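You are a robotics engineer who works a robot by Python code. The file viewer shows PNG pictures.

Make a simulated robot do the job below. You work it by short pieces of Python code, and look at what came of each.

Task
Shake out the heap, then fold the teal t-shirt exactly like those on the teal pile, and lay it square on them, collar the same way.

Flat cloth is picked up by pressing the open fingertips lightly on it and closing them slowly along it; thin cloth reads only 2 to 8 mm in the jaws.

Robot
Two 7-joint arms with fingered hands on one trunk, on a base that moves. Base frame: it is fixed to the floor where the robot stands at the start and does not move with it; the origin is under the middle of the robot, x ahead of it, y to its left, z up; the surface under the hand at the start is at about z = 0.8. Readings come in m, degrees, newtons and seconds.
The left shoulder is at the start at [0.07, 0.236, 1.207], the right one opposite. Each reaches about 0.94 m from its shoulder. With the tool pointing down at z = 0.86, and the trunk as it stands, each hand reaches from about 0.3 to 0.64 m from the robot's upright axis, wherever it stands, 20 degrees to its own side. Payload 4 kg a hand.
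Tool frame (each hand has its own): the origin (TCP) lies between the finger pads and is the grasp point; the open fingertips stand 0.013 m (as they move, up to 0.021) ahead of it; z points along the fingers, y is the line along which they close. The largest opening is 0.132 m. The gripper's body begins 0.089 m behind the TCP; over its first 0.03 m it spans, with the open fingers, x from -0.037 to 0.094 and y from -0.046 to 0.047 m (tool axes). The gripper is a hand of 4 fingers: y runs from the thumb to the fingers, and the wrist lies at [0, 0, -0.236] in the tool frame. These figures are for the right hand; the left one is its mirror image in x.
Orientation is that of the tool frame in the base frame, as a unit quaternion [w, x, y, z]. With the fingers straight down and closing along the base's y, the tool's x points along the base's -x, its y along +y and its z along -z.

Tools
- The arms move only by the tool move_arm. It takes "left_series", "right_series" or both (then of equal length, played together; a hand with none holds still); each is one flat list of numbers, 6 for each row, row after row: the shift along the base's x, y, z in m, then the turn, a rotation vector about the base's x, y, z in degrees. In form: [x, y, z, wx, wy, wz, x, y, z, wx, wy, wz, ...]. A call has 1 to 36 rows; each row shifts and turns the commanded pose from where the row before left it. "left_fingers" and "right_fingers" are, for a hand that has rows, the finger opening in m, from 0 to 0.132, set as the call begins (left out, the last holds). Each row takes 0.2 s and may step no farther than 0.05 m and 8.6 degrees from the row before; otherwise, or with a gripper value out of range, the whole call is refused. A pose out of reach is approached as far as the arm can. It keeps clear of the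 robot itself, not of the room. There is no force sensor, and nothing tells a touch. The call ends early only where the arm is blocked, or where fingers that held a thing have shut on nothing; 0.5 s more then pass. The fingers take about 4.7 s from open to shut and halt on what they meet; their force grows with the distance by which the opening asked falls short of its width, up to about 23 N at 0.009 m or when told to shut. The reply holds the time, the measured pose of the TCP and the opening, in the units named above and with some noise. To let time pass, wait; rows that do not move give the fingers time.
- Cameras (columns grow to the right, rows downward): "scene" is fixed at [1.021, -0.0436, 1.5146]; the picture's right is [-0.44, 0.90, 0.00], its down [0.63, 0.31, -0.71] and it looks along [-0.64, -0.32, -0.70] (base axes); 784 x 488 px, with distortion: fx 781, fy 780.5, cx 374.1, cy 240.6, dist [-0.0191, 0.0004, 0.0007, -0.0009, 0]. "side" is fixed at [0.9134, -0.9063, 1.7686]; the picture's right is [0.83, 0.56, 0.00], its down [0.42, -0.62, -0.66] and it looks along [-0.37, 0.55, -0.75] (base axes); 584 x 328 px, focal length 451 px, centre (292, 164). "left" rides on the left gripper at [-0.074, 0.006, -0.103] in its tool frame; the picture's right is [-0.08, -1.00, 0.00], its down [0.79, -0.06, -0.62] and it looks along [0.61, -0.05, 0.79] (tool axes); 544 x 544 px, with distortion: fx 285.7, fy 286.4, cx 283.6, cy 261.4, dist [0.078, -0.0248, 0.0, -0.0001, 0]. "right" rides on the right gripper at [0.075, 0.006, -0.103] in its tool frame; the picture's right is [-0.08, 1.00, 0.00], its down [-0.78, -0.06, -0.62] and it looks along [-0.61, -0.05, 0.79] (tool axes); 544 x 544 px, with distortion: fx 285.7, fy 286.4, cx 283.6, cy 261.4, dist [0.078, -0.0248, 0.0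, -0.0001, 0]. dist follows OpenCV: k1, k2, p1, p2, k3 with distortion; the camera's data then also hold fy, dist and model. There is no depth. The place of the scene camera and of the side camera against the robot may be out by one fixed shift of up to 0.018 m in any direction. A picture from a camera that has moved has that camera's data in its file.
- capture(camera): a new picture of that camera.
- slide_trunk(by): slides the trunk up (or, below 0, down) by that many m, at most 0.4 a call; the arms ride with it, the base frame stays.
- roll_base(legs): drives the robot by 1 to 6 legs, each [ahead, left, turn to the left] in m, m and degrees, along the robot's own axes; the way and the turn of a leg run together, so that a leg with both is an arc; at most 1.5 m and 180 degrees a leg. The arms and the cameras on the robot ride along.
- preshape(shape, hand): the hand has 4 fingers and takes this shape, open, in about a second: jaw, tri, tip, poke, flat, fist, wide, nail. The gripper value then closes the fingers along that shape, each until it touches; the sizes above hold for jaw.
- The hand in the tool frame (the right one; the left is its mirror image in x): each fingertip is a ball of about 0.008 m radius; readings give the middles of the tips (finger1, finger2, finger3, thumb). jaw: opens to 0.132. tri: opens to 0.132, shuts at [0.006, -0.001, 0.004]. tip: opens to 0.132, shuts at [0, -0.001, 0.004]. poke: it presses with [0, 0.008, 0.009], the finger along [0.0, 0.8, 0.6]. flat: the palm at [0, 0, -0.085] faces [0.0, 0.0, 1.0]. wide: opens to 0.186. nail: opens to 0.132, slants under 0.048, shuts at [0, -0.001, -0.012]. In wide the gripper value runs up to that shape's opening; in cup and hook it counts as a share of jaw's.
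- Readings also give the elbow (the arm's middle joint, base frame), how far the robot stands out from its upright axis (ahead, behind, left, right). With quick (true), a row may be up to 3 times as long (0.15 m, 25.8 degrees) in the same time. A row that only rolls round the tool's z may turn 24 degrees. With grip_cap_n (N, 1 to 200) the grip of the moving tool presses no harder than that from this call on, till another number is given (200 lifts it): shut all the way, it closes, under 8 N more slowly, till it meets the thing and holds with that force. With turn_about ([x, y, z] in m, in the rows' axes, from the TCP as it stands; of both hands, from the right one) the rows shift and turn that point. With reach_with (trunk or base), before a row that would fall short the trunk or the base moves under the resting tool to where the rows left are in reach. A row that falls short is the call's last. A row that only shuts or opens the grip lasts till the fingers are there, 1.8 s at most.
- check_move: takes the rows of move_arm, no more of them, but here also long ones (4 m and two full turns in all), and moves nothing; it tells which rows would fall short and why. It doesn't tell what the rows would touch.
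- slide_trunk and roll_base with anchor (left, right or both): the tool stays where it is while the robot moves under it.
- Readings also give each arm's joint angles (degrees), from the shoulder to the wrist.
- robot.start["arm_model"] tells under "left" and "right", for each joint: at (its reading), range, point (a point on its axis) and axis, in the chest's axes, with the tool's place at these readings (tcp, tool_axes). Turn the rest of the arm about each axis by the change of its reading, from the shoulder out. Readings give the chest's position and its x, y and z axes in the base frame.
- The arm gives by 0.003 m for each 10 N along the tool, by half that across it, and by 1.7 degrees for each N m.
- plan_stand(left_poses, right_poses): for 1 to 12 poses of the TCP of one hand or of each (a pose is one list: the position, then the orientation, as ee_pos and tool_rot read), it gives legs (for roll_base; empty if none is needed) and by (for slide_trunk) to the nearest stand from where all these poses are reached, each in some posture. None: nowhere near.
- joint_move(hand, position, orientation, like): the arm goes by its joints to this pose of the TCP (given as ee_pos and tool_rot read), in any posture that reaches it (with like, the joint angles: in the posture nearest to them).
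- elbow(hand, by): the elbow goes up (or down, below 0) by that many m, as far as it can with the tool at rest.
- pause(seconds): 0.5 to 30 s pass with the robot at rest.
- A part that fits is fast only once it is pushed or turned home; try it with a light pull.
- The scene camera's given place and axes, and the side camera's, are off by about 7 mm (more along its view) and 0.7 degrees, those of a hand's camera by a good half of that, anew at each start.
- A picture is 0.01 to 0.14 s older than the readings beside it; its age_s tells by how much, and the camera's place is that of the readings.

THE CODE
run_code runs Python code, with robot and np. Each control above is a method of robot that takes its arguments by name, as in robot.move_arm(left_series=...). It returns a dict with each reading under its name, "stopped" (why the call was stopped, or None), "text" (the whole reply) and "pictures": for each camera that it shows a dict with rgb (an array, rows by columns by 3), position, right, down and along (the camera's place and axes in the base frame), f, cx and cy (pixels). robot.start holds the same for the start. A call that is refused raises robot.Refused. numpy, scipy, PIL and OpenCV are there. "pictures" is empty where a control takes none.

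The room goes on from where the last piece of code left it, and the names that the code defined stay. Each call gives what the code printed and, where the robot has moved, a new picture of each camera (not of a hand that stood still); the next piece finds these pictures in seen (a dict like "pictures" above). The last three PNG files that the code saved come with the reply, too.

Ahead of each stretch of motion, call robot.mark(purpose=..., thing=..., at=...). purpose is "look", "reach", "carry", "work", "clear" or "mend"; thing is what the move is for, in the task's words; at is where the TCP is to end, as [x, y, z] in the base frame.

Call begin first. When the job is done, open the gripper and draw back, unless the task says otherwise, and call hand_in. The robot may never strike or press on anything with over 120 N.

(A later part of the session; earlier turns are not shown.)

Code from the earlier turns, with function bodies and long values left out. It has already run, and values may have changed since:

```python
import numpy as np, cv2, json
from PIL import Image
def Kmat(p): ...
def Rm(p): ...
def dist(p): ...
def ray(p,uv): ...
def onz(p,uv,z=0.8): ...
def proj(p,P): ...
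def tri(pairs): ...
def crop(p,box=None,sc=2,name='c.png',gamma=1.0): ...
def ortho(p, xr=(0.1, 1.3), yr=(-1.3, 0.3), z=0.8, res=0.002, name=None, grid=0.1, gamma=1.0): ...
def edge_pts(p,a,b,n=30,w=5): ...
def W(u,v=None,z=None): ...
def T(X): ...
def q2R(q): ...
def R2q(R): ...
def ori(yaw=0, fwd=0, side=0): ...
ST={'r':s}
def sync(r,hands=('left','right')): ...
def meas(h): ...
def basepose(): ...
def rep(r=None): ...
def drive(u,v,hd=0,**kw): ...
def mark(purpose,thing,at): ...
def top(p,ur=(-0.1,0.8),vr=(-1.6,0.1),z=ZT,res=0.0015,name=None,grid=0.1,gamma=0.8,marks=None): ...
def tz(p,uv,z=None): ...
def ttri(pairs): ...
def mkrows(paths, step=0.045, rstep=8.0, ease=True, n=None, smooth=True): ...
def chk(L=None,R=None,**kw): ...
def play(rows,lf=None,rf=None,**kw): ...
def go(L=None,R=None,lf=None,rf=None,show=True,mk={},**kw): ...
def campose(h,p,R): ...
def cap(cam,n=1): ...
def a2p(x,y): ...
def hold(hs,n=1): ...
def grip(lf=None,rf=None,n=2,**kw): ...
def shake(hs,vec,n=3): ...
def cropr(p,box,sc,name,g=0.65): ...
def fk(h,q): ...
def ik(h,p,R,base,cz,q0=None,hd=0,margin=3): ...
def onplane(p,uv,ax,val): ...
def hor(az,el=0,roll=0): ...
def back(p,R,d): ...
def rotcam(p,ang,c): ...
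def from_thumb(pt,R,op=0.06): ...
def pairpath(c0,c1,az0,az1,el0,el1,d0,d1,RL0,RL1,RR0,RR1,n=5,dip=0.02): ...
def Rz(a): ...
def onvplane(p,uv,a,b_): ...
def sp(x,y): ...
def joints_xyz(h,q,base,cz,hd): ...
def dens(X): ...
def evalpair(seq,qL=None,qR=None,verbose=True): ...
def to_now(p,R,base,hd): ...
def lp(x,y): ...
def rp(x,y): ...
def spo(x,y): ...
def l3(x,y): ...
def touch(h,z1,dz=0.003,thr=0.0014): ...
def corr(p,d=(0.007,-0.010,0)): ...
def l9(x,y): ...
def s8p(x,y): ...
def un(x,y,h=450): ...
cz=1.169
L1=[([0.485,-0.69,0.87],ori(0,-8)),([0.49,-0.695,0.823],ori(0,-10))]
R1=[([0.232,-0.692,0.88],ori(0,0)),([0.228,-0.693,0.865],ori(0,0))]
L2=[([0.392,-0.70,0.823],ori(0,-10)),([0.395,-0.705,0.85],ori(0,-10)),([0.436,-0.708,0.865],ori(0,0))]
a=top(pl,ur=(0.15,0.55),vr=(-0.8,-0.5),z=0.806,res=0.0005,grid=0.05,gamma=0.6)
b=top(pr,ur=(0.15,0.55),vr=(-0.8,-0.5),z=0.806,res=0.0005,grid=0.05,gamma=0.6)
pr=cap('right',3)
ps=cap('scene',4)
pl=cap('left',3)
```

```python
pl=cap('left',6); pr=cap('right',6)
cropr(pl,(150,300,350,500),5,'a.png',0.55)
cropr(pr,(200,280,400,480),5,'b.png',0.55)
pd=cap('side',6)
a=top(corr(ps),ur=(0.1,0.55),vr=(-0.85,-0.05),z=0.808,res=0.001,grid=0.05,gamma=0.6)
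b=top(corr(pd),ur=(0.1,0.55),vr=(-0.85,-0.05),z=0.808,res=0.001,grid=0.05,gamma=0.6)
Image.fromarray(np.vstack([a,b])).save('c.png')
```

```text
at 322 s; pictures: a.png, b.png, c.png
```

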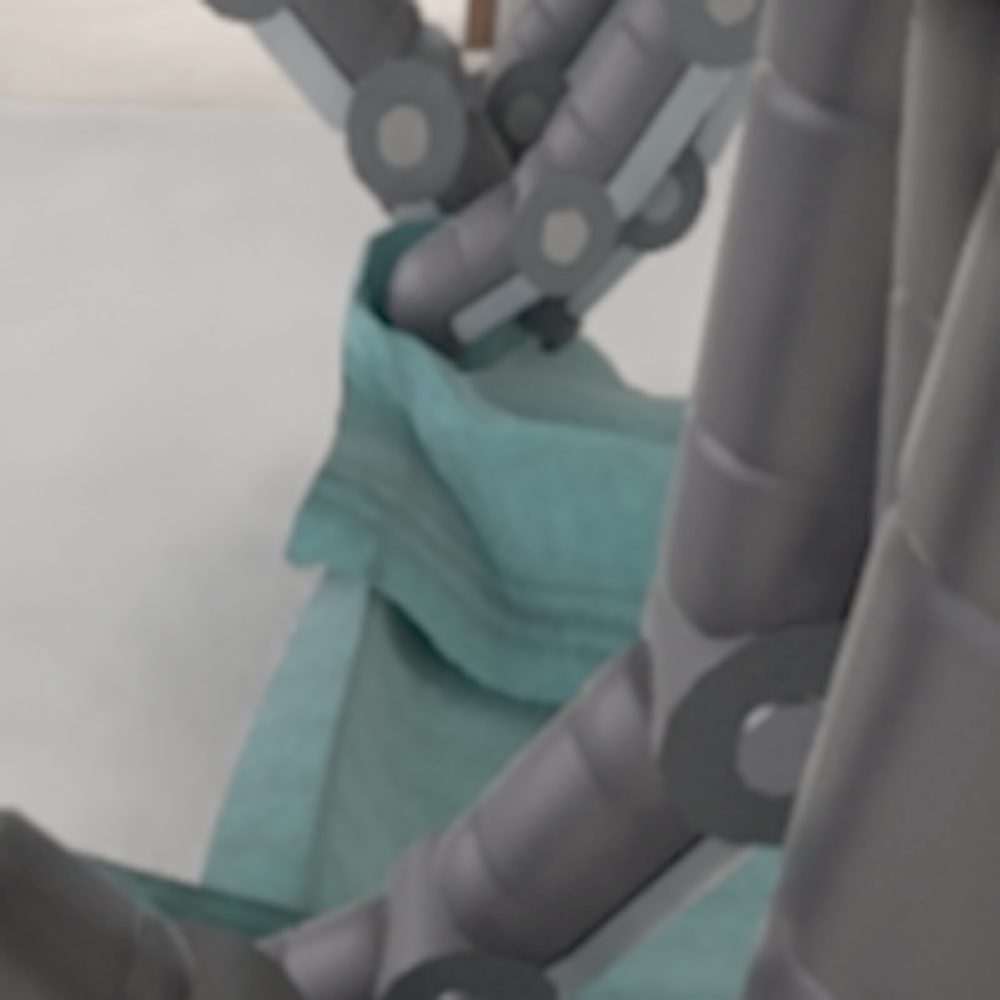

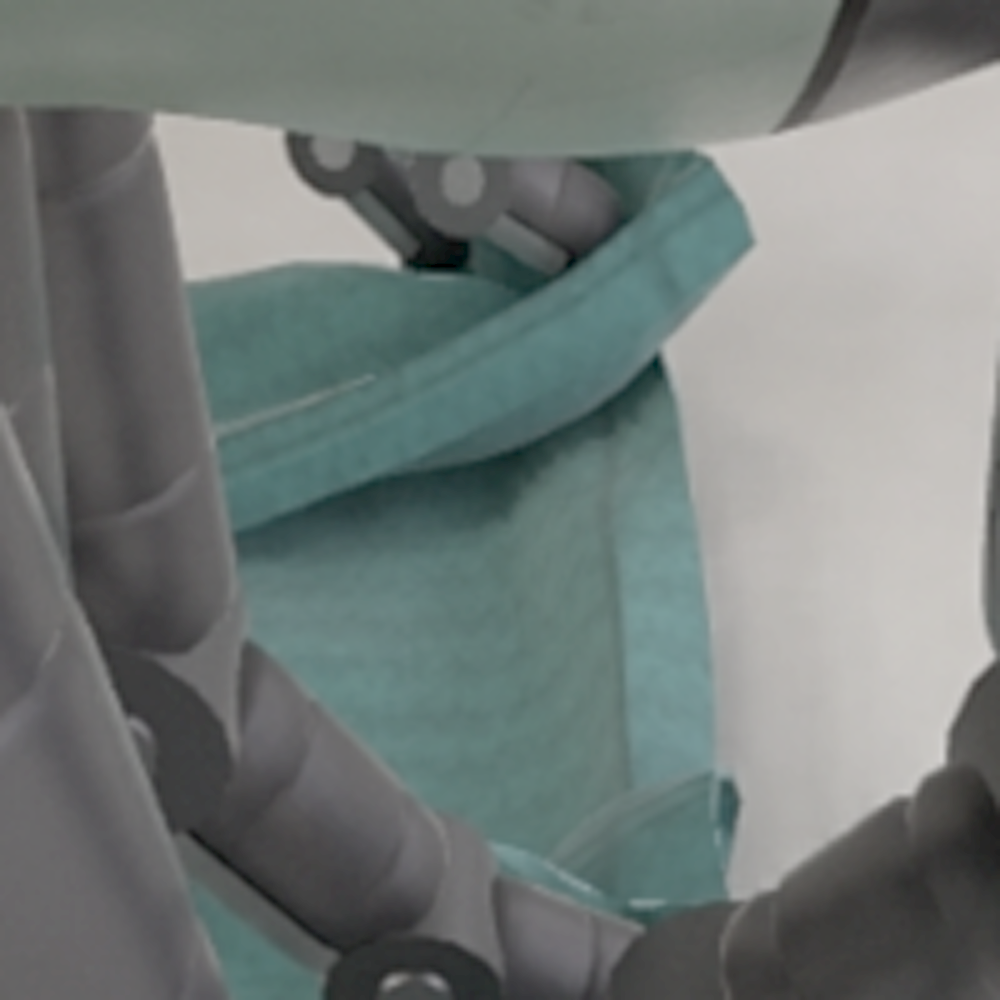

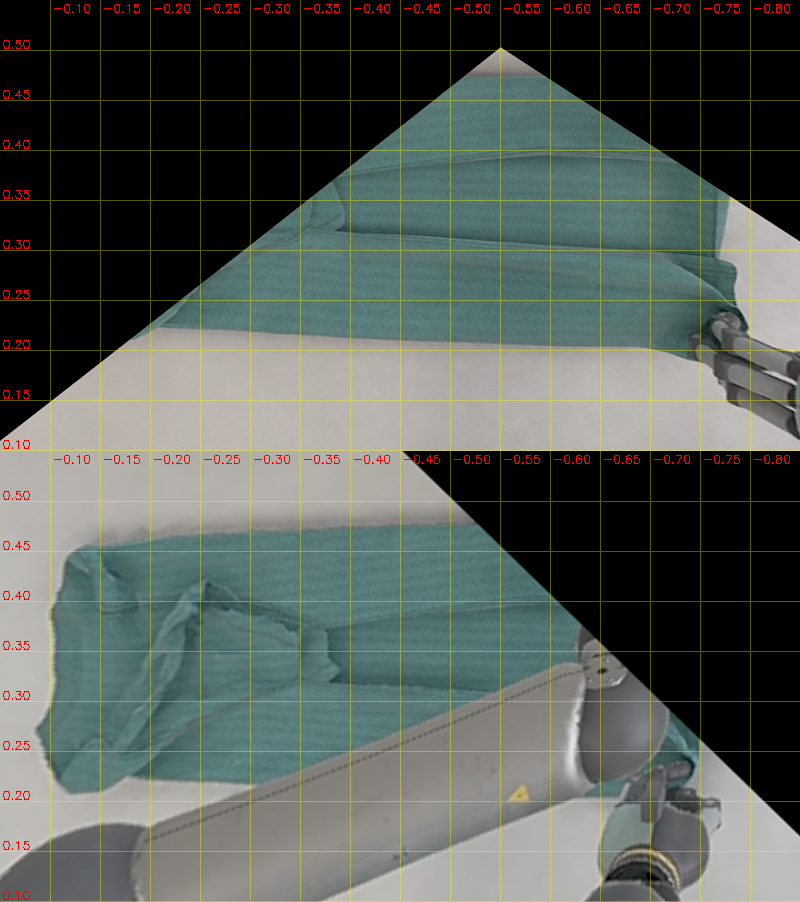

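```python
mark('carry','teal t-shirt',[0.442,-1.005,0.845])
(bu,bv),hd=basepose()
drive(bu,bv-0.27,hd)
pr=cap('right',3); ps=cap('scene',4); pl=cap('left',3); pd=cap('side',6)
a=top(corr(ps),ur=(0.1,0.55),vr=(-1.15,-0.25),z=0.808,res=0.001,grid=0.05,gamma=0.6)
b=top(corr(pd),ur=(0.1,0.55),vr=(-1.15,-0.25),z=0.808,res=0.001,grid=0.05,gamma=0.6)
Image.fromarray(np.vstack([a,b])).save('c.png')
```

```text
t 323.9 stopped None base (array([-0.1378, -0.8868]), np.float64(-19.35)) chest z 1.1694
left [ 0.4444 -1.0029  0.8451] z [-0.  0. -1.] y [0. 1. 0.] open 0.0 q [106.7, 13.0, -119.9, 82.1, -66.3, 19.4, -92.1] elb [ 0.34 -0.75  1.25]
right [ 0.2289 -0.9921  0.8453] z [-0. -0. -1.] y [-0.  1. -0.] open 0.0 q [110.5, 4.8, -112.1, 116.2, -63.2, 9.7, 90.3] elb [ 0.16 -1.24  1.28]
at 324 s; pictures: scene, right, left, side, c.png
```

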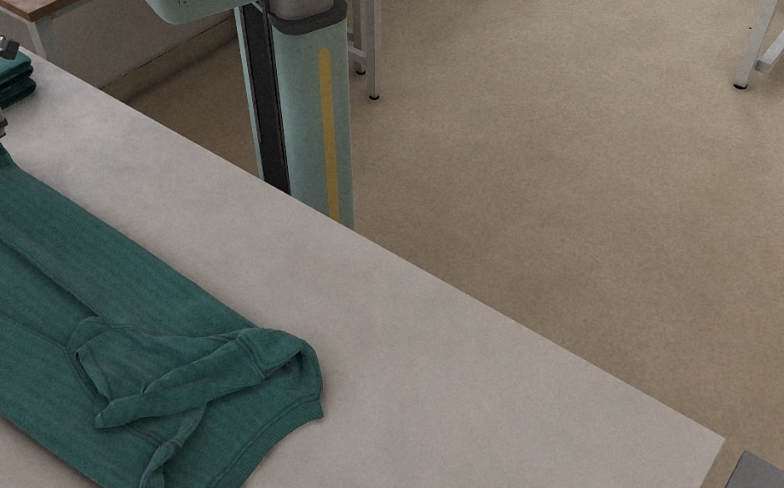

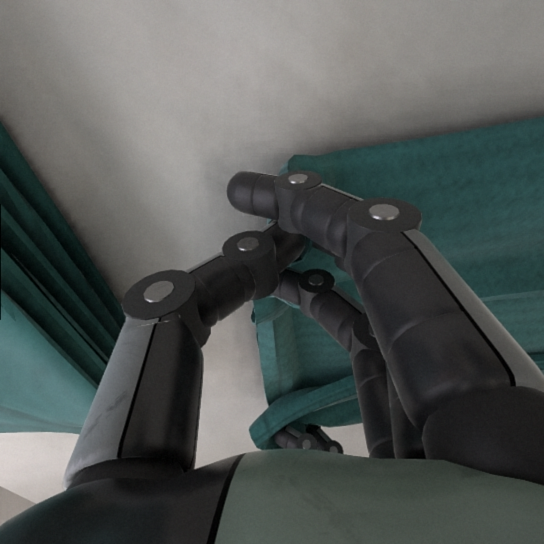

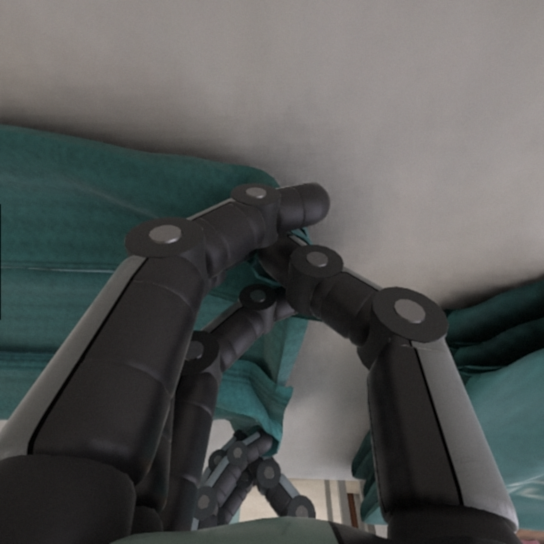

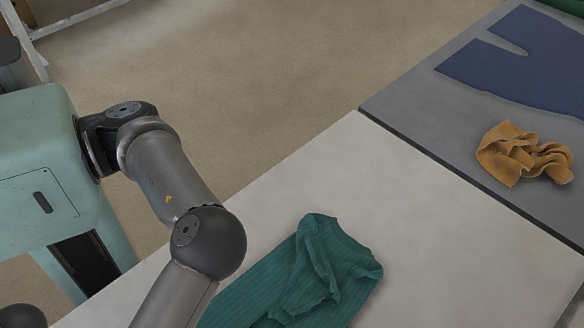

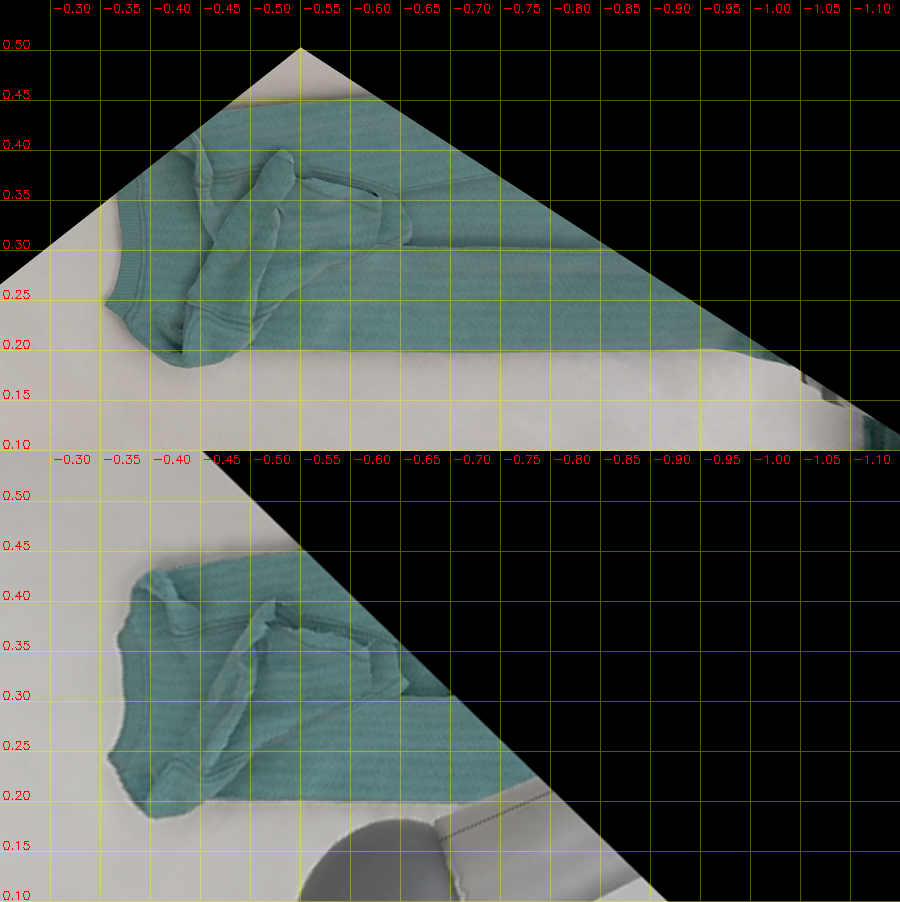

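```python
b=(-0.156,-0.427)
evalpair([([0.424,-0.485,0.98],ori(0),[0.209,-0.478,0.98],ori(0),b,cz,-19.3),([0.423,-0.435,0.84],ori(0,0,-10),[0.208,-0.435,0.84],ori(0,0,-10),b,cz,-19.3),([0.41,-0.41,0.815],ori(0),[0.222,-0.41,0.815],ori(0),b,cz,-19.3)])
mark('work','hem of the teal t-shirt',[0.423,-0.435,0.84])
go(L=[([0.444,-0.99,0.90],ori(0)),([0.443,-0.968,0.945],ori(0)),([0.442,-0.945,0.98],ori(0))],R=[([0.229,-0.98,0.90],ori(0)),([0.228,-0.96,0.945],ori(0)),([0.227,-0.938,0.98],ori(0))],mk=dict(step=0.035),show=False)
(bu,bv),hd=basepose()
drive(-0.156,-0.43,hd)
pr=cap('right',3); ps=cap('scene',4); pl=cap('left',3); pd=cap('side',6)
Image.fromarray(np.hstack([(255*(pl['rgb'][::-1,::-1]/255.)**0.6).astype(np.uint8),(255*(pr['rgb'][::-1,::-1]/255.)**0.6).astype(np.uint8)])).resize((1632,816)).save('b.png')
```

```text
L [ 121   22 -117   90  -76   29  -96] 0.0 R [123   2 -98 112 -70  28  94] 0.0 gap 0.18
L [ 108   39 -121  102  -58   11  -97] 0.0 R [ 112  -20 -111  100  -68   18   98] 0.0 gap 0.21
L [ 107   33 -124  102  -64   10  -95] 0.0 R [ 107  -16 -112  100  -61   12   96] 0.0 gap 0.18
t 328.9 stopped None base (array([-0.159 , -0.4355]), np.float64(-18.950000000000003)) chest z 1.1693
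left [ 0.4232 -0.4872  0.9808] z [-0.  0. -1.] y [0. 1. 0.] open 0.0 q [123.9, 21.4, -120.1, 91.7, -72.8, 30.5, -94.4] elb [ 0.29 -0.23  1.34]
right [ 0.2088 -0.4799  0.9803] z [ 0. -0. -1.] y [ 0.  1. -0.] open 0.0 q [123.6, 1.4, -98.0, 112.6, -69.8, 27.8, 94.5] elb [ 0.11 -0.75  1.36]
at 329 s; pictures: scene, right, left, side, b.png
```

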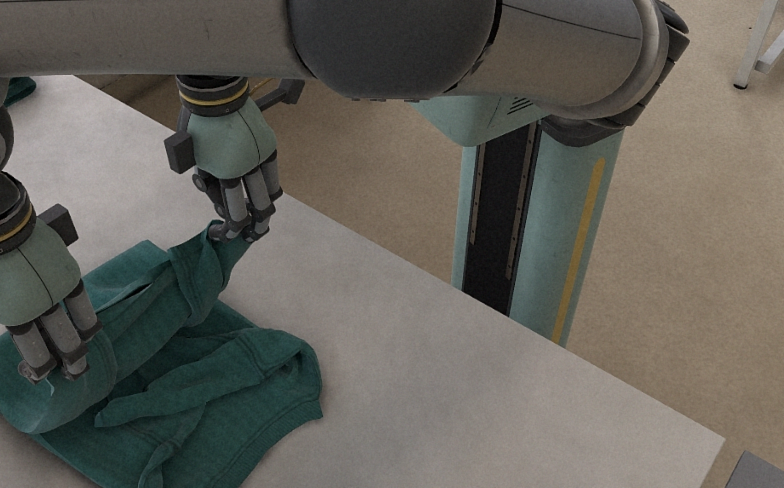

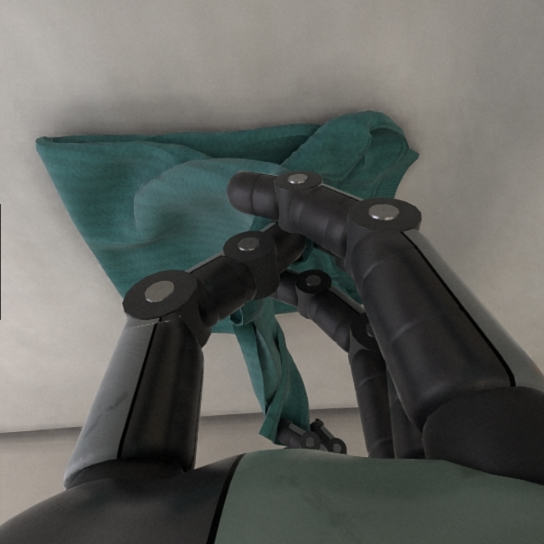

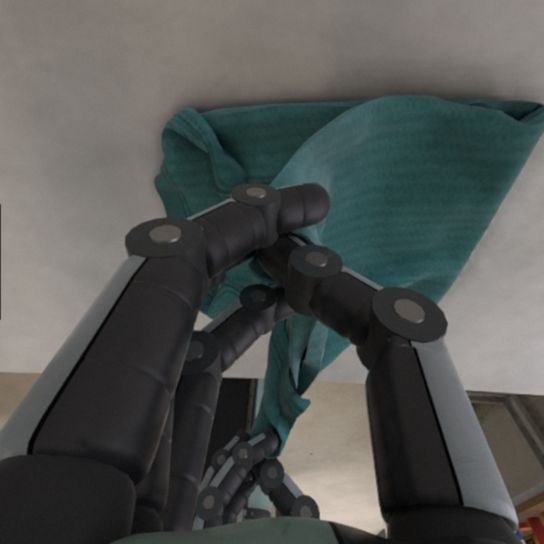

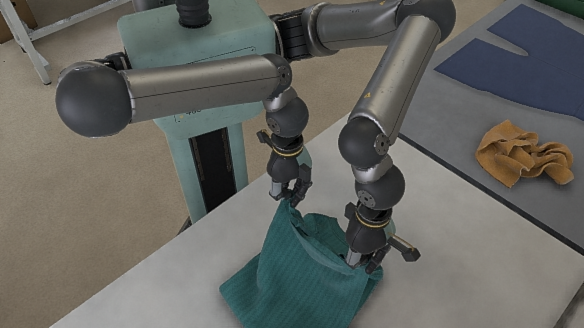

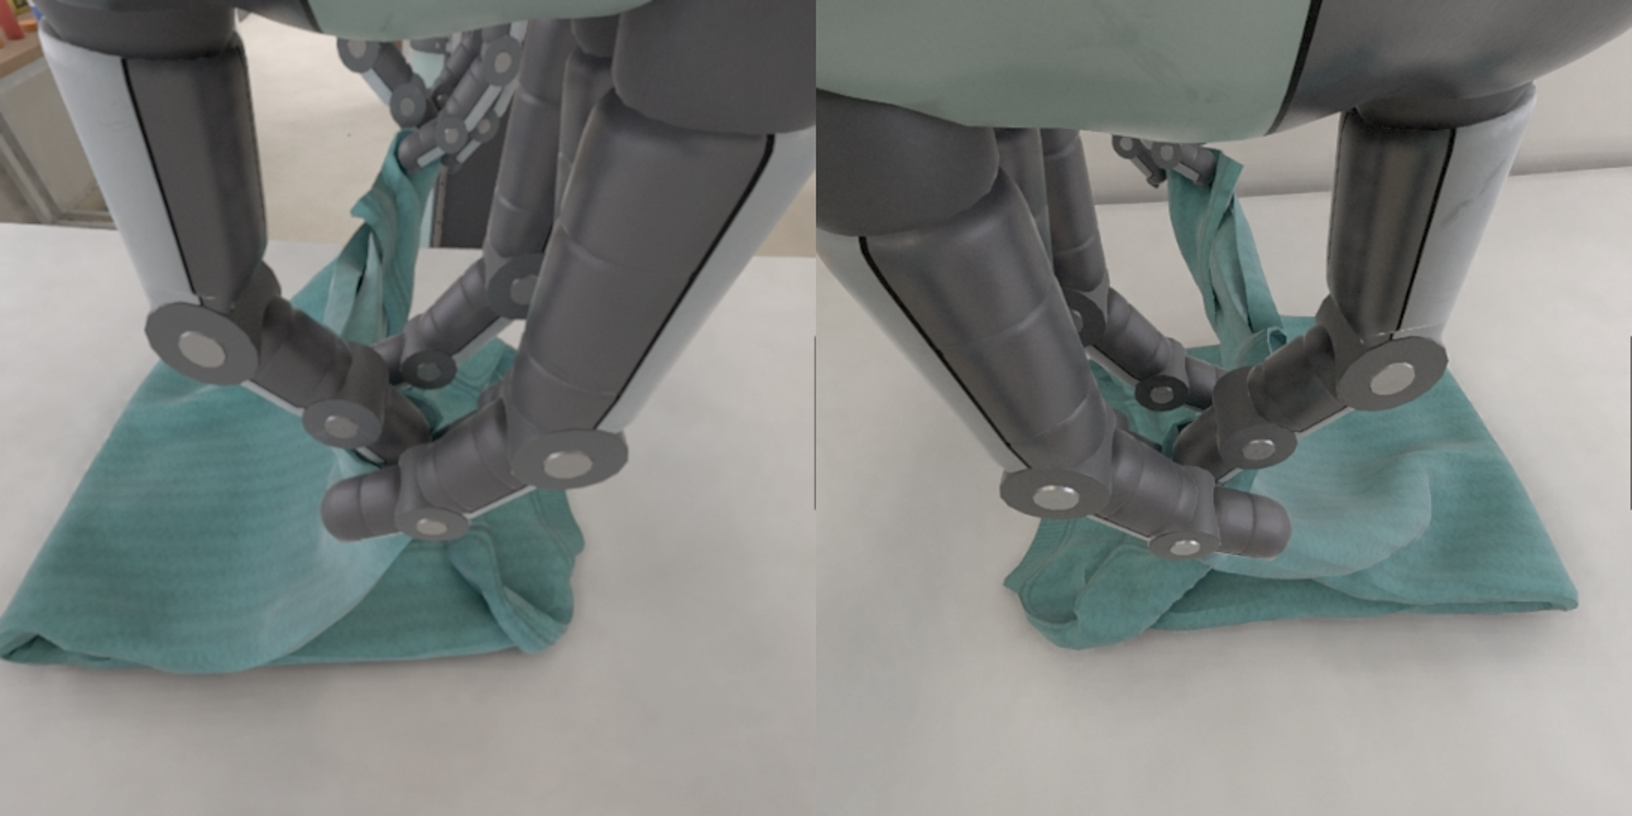

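```python
a=top(corr(ps),ur=(0.1,0.55),vr=(-0.85,-0.25),z=0.808,res=0.0008,grid=0.05,gamma=0.6)
b=top(corr(pd),ur=(0.1,0.55),vr=(-0.85,-0.25),z=0.808,res=0.0008,grid=0.05,gamma=0.6)
c=top(pl,ur=(0.1,0.55),vr=(-0.85,-0.25),z=0.808,res=0.0008,grid=0.05,gamma=0.6)
d=top(pr,ur=(0.1,0.55),vr=(-0.85,-0.25),z=0.808,res=0.0008,grid=0.05,gamma=0.6)
Image.fromarray(np.vstack([np.hstack([a,b]),np.hstack([c,d])])).save('a.png')
crop(pd,(200,170,420,328),5,'b.png',0.6)
crop(ps,(0,190,340,488),3,'c.png',0.6)
```

```text
at 329 s; pictures: a.png, b.png, c.png
```

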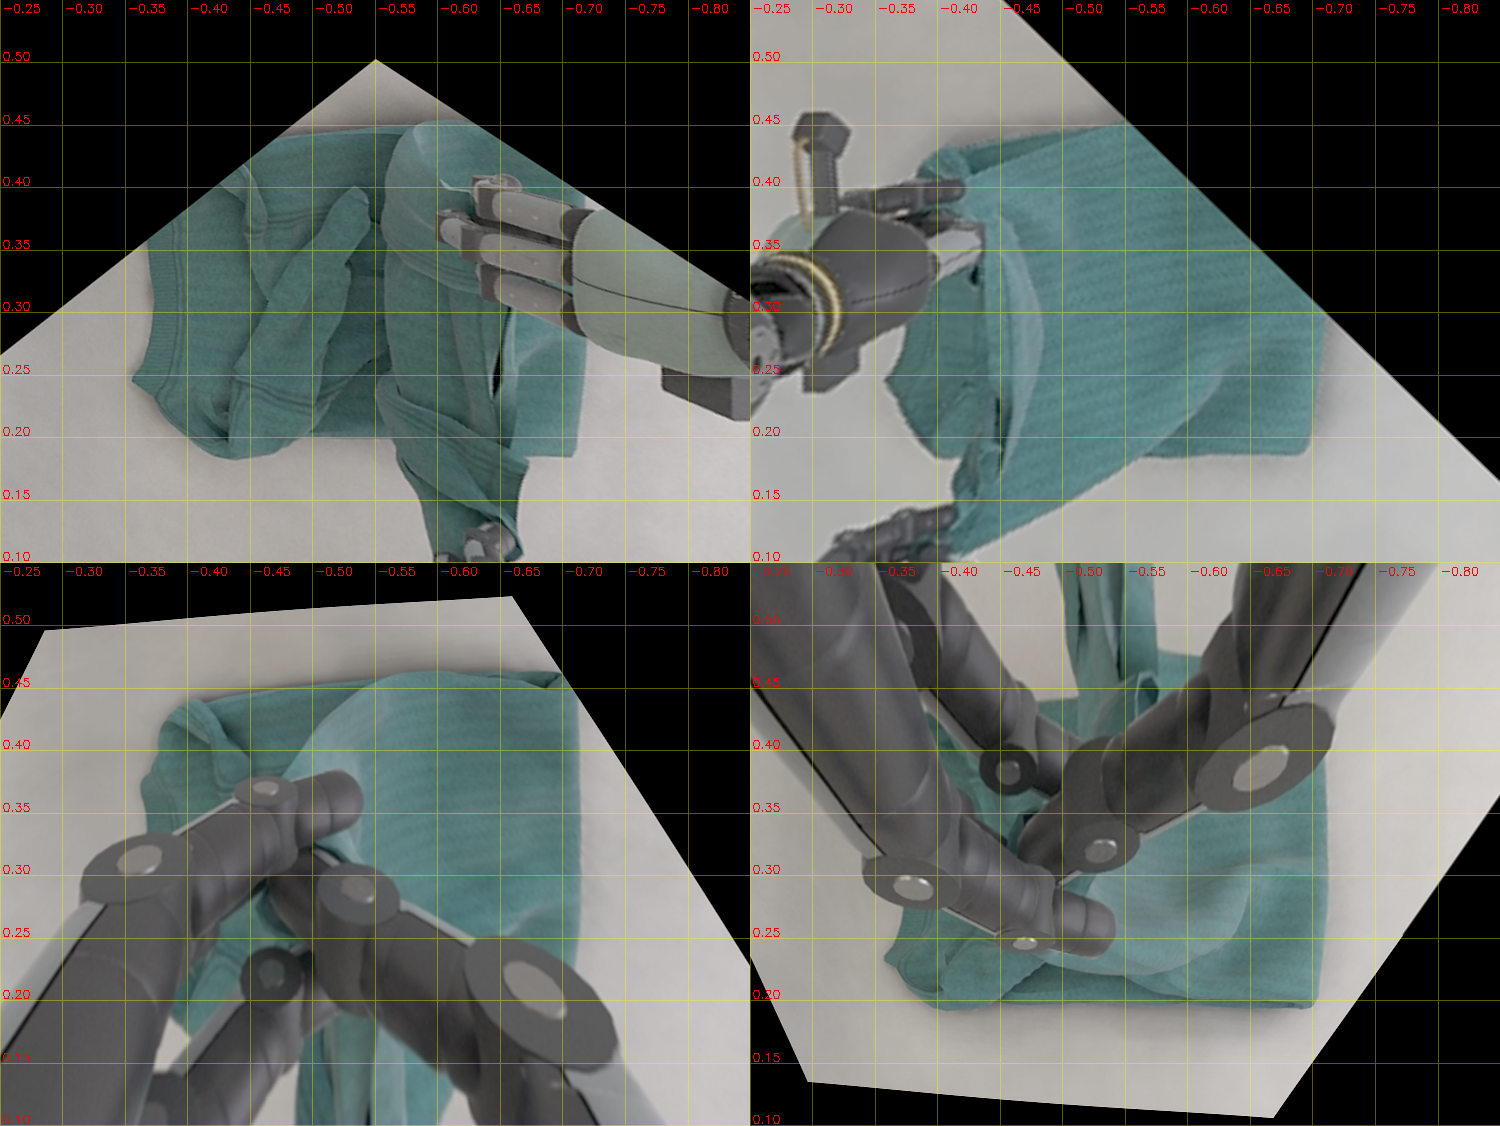

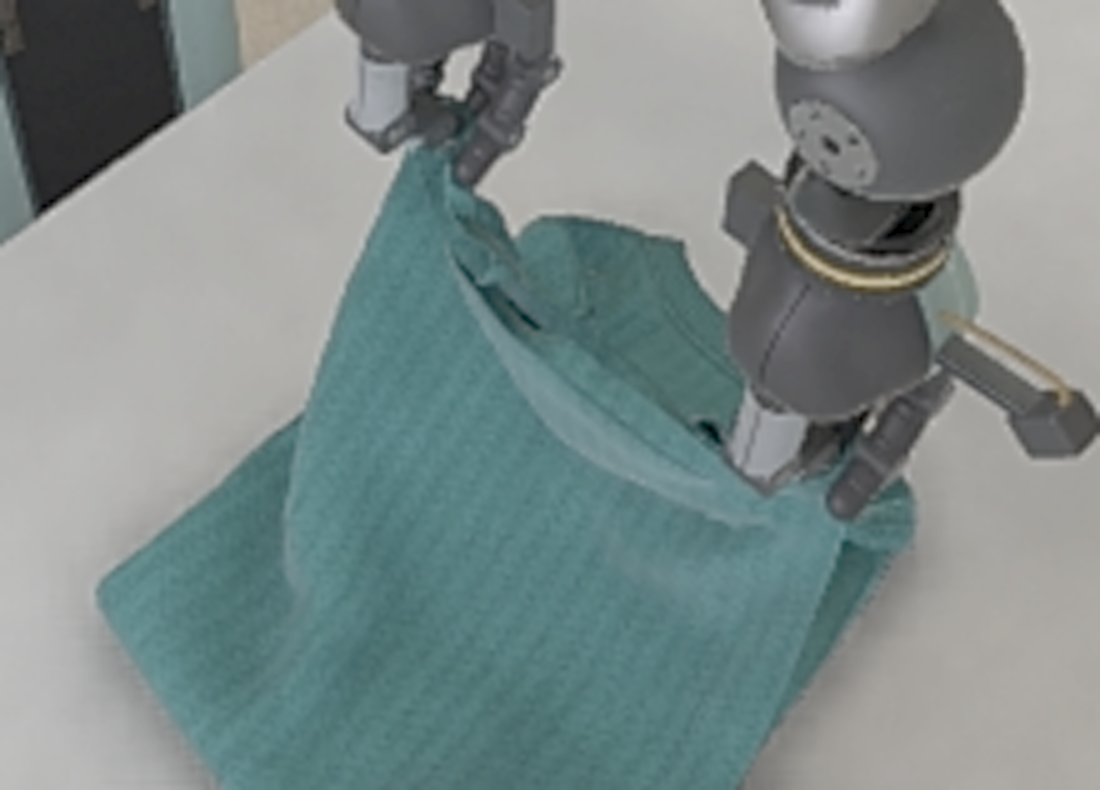

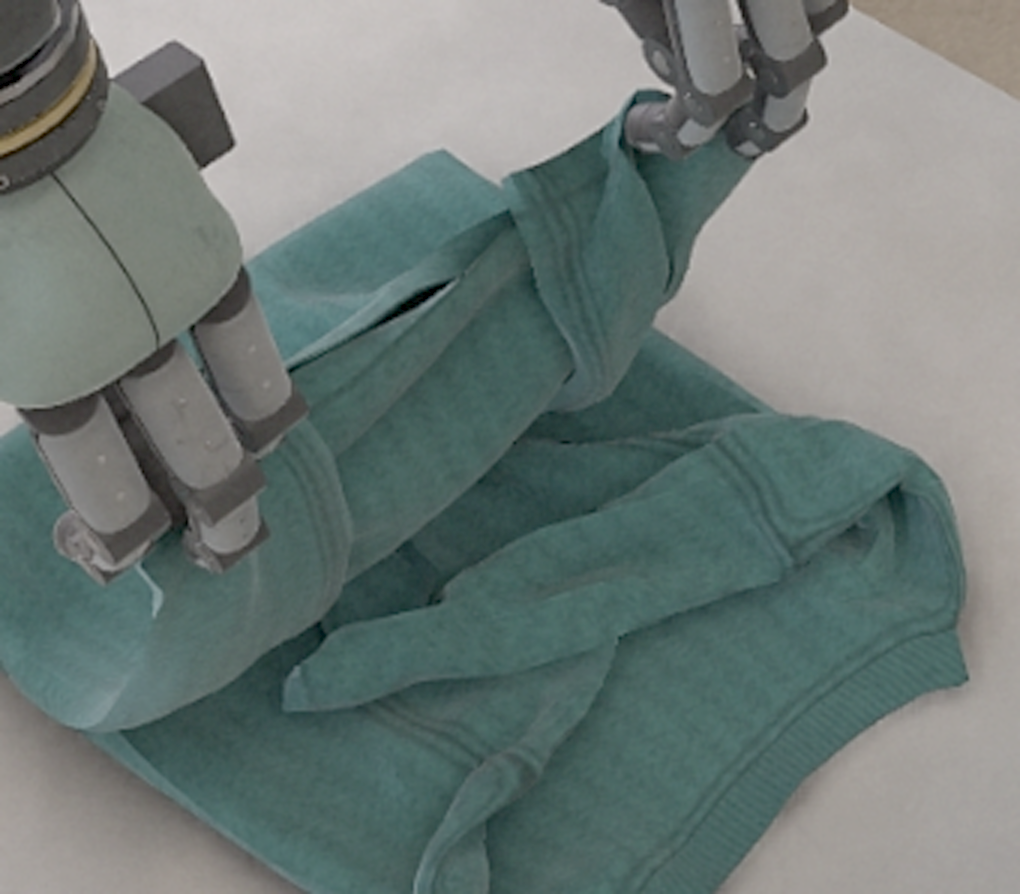

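```python
Lw=[([0.428,-0.455,0.93],ori(0,0,-3)),([0.43,-0.432,0.88],ori(0,0,-6)),([0.43,-0.42,0.848],ori(0,0,-8))]
Rw=[([0.205,-0.45,0.93],ori(0,0,-3)),([0.204,-0.43,0.88],ori(0,0,-6)),([0.204,-0.42,0.852],ori(0,0,-8))]
r=chk(L=Lw,R=Rw)
if 'every row is in reach' in r['text']: go(L=Lw,R=Rw,mk=dict(step=0.025))
pr=cap('right',3); ps=cap('scene',4); pl=cap('left',3); pd=cap('side',6)
a=top(corr(ps),ur=(0.1,0.55),vr=(-0.85,-0.25),z=0.815,res=0.0008,grid=0.05,gamma=0.6)
b=top(corr(pd),ur=(0.1,0.55),vr=(-0.85,-0.25),z=0.815,res=0.0008,grid=0.05,gamma=0.6)
Image.fromarray(np.hstack([a,b])).save('a.png')
crop(ps,(0,190,400,488),3,'c.png',0.6)
```

```text
5 rows: every row is in reach
left fingertips at the last pose, as now bent (base frame): [[0.83, -0.42, 0.849], [0.813, -0.393, 0.838], [0.785, -0.411, 0.85], [0.81, -0.405, 0.848]]
right fingertips at the last pose, as now bent (base frame): [[0.563, -0.368, 0.855], [0.591, -0.349, 0.842], [0.609, -0.373, 0.853], [0.588, -0.36, 0.853]]
t 330.8 stopped None base (array([-0.159 , -0.4355]), np.float64(-18.950000000000003)) chest z 1.1685
left [ 0.4295 -0.421   0.8475] z [ 0.   -0.14 -0.99] y [ 0.    0.99 -0.14] open 0.0 q [112.0, 38.7, -124.2, 102.3, -58.8, 13.4, -97.8] elb [ 0.31 -0.14  1.26]
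right [ 0.2042 -0.4207  0.8522] z [-0.   -0.14 -0.99] y [-0.    0.99 -0.14] open 0.0 q [113.8, -19.7, -108.3, 100.9, -67.8, 18.5, 99.6] elb [ 0.16 -0.64  1.29]
at 331 s; pictures: scene, right, left, side, a.png, c.png
```

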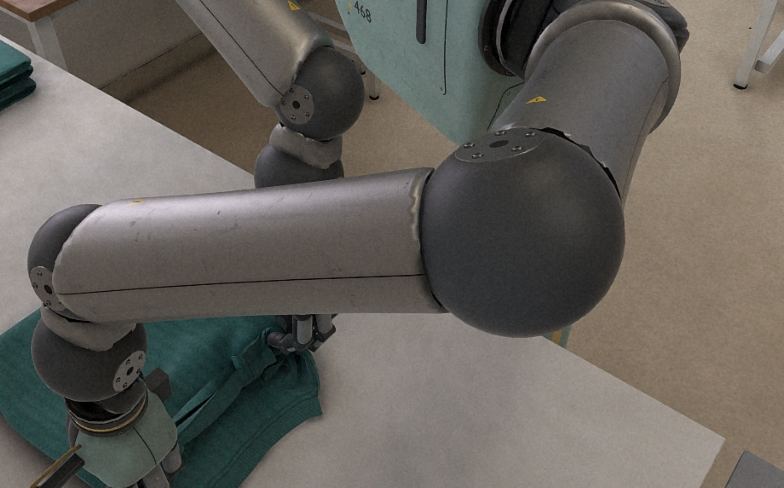

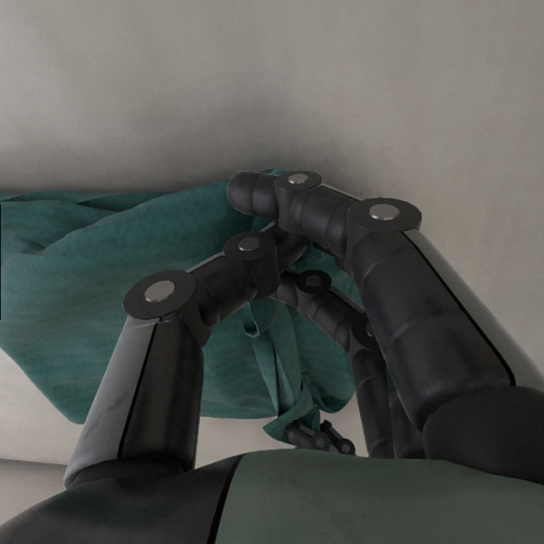

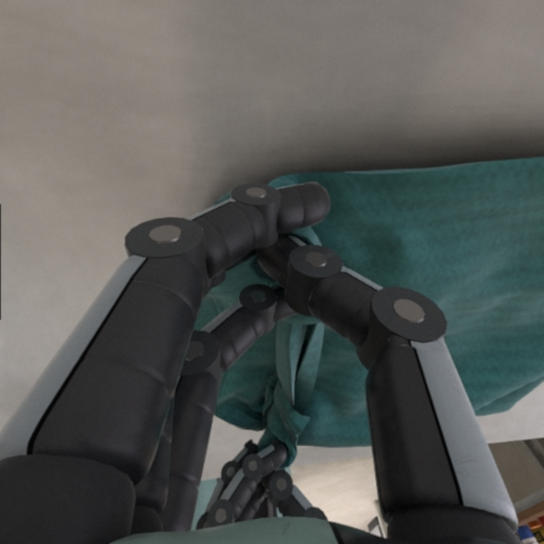

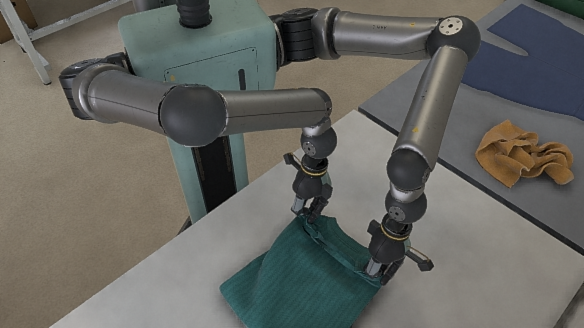

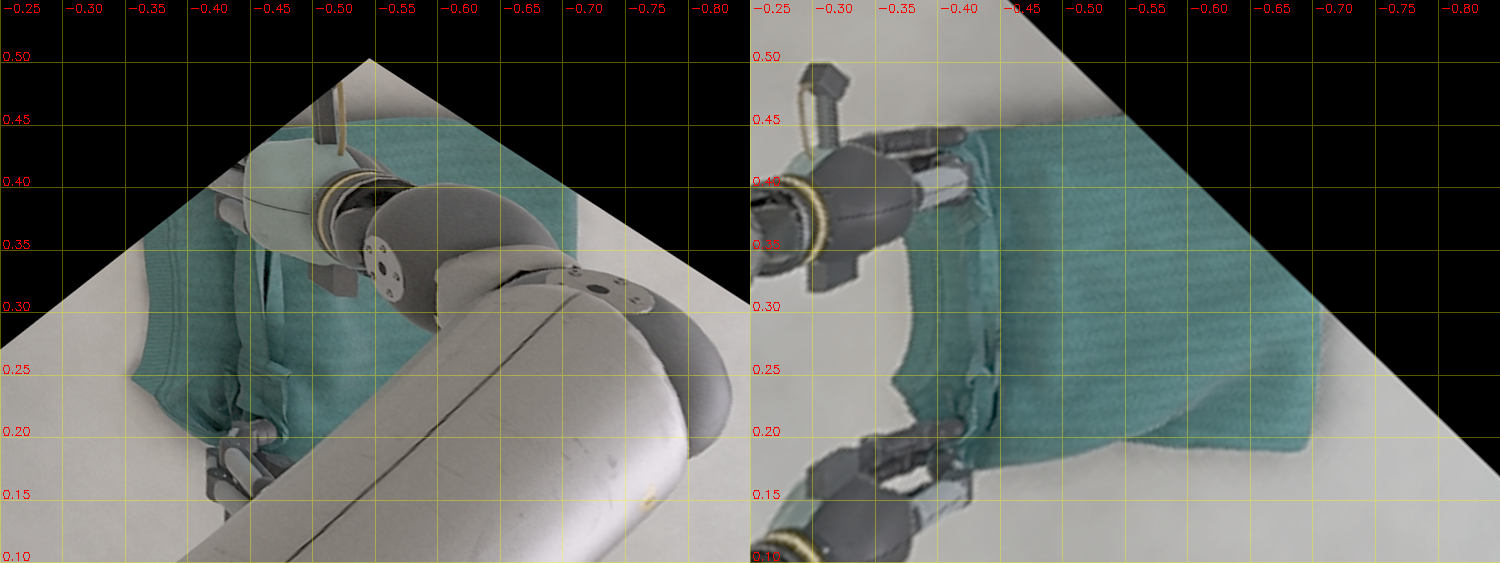

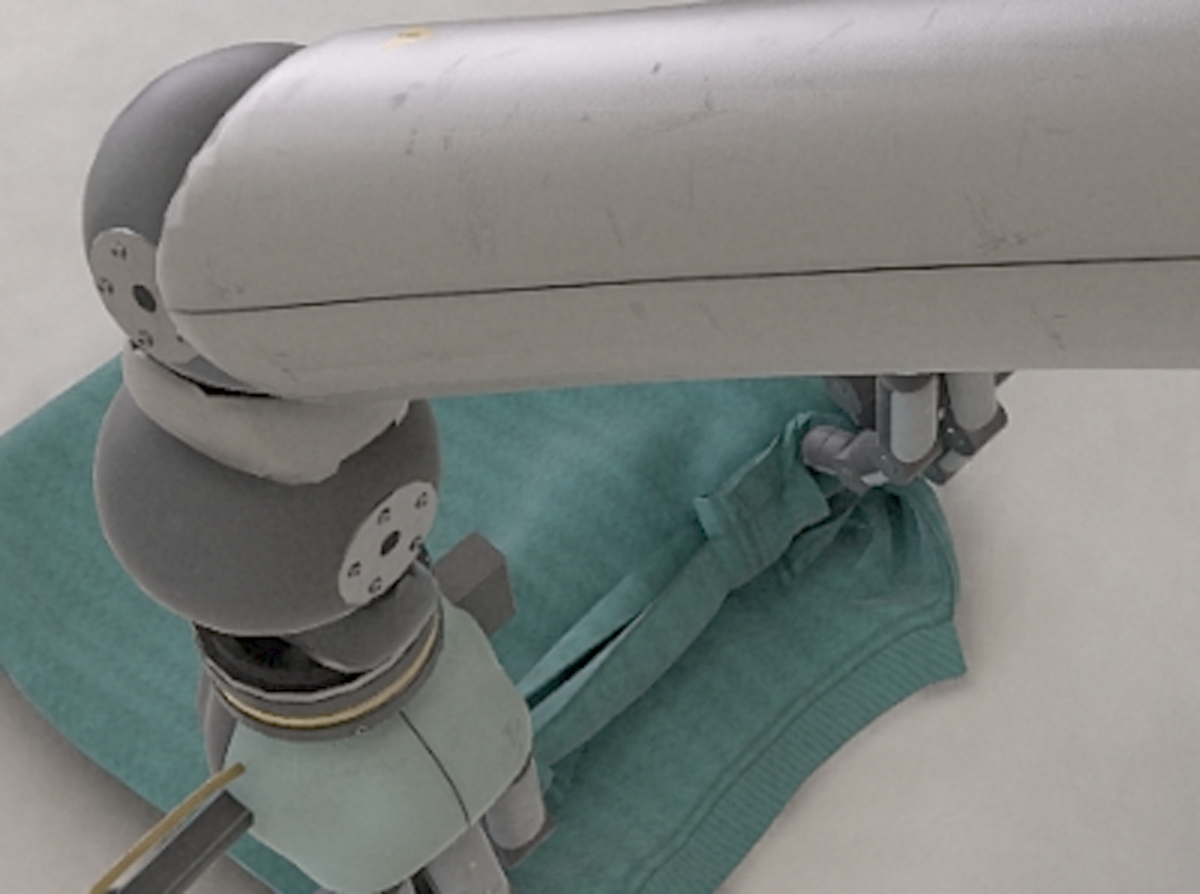

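```python
Lw=[([0.428,-0.405,0.842],ori(0,0,-3)),([0.425,-0.385,0.84],ori(0,0,2))]
Rw=[([0.206,-0.405,0.847],ori(0,0,-2)),([0.209,-0.387,0.846],ori(0,0,4))]
r=chk(L=Lw,R=Rw)
mark('clear','hem of the teal t-shirt',[0.425,-0.385,0.84])
if 'every row is in reach' in r['text']:
    go(L=Lw,R=Rw,lf=0.055,rf=0.055,mk=dict(n=10))
pr=cap('right',3); ps=cap('scene',4); pl=cap('left',3); pd=cap('side',6)
a=top(corr(ps),ur=(0.1,0.55),vr=(-0.85,-0.25),z=0.815,res=0.0008,grid=0.05,gamma=0.6)
b=top(corr(pd),ur=(0.1,0.55),vr=(-0.85,-0.25),z=0.815,res=0.0008,grid=0.05,gamma=0.6)
Image.fromarray(np.hstack([a,b])).save('a.png')
Image.fromarray(np.hstack([(255*(pl['rgb'][::-1,::-1]/255.)**0.6).astype(np.uint8),(255*(pr['rgb'][::-1,::-1]/255.)**0.6).astype(np.uint8)])).resize((1632,816)).save('b.png')
crop(ps,(0,190,400,488),3,'c.png',0.6)
```

```text
2 rows: every row is in reach
left fingertips at the last pose, as now bent (base frame): [[0.833, -0.385, 0.839], [0.815, -0.356, 0.832], [0.788, -0.376, 0.84], [0.812, -0.37, 0.841]]
right fingertips at the last pose, as now bent (base frame): [[0.575, -0.337, 0.846], [0.602, -0.316, 0.839], [0.621, -0.342, 0.845], [0.6, -0.329, 0.847]]
t 333.6 stopped None base (array([-0.159 , -0.4355]), np.float64(-18.950000000000003)) chest z 1.1704
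left [ 0.4251 -0.3857  0.8395] z [-0.    0.03 -1.  ] y [0.   1.   0.03] open 0.054 q [111.1, 35.8, -124.4, 101.2, -67.3, 12.2, -98.1] elb [ 0.31 -0.15  1.26]
right [ 0.2087 -0.388   0.8461] z [ 0.    0.07 -1.  ] y [0.   1.   0.07] open 0.0548 q [109.1, -14.2, -107.1, 103.2, -60.7, 12.2, 99.1] elb [ 0.17 -0.67  1.27]
at 334 s; pictures: scene, right, left, side, a.png, b.png, c.png
```

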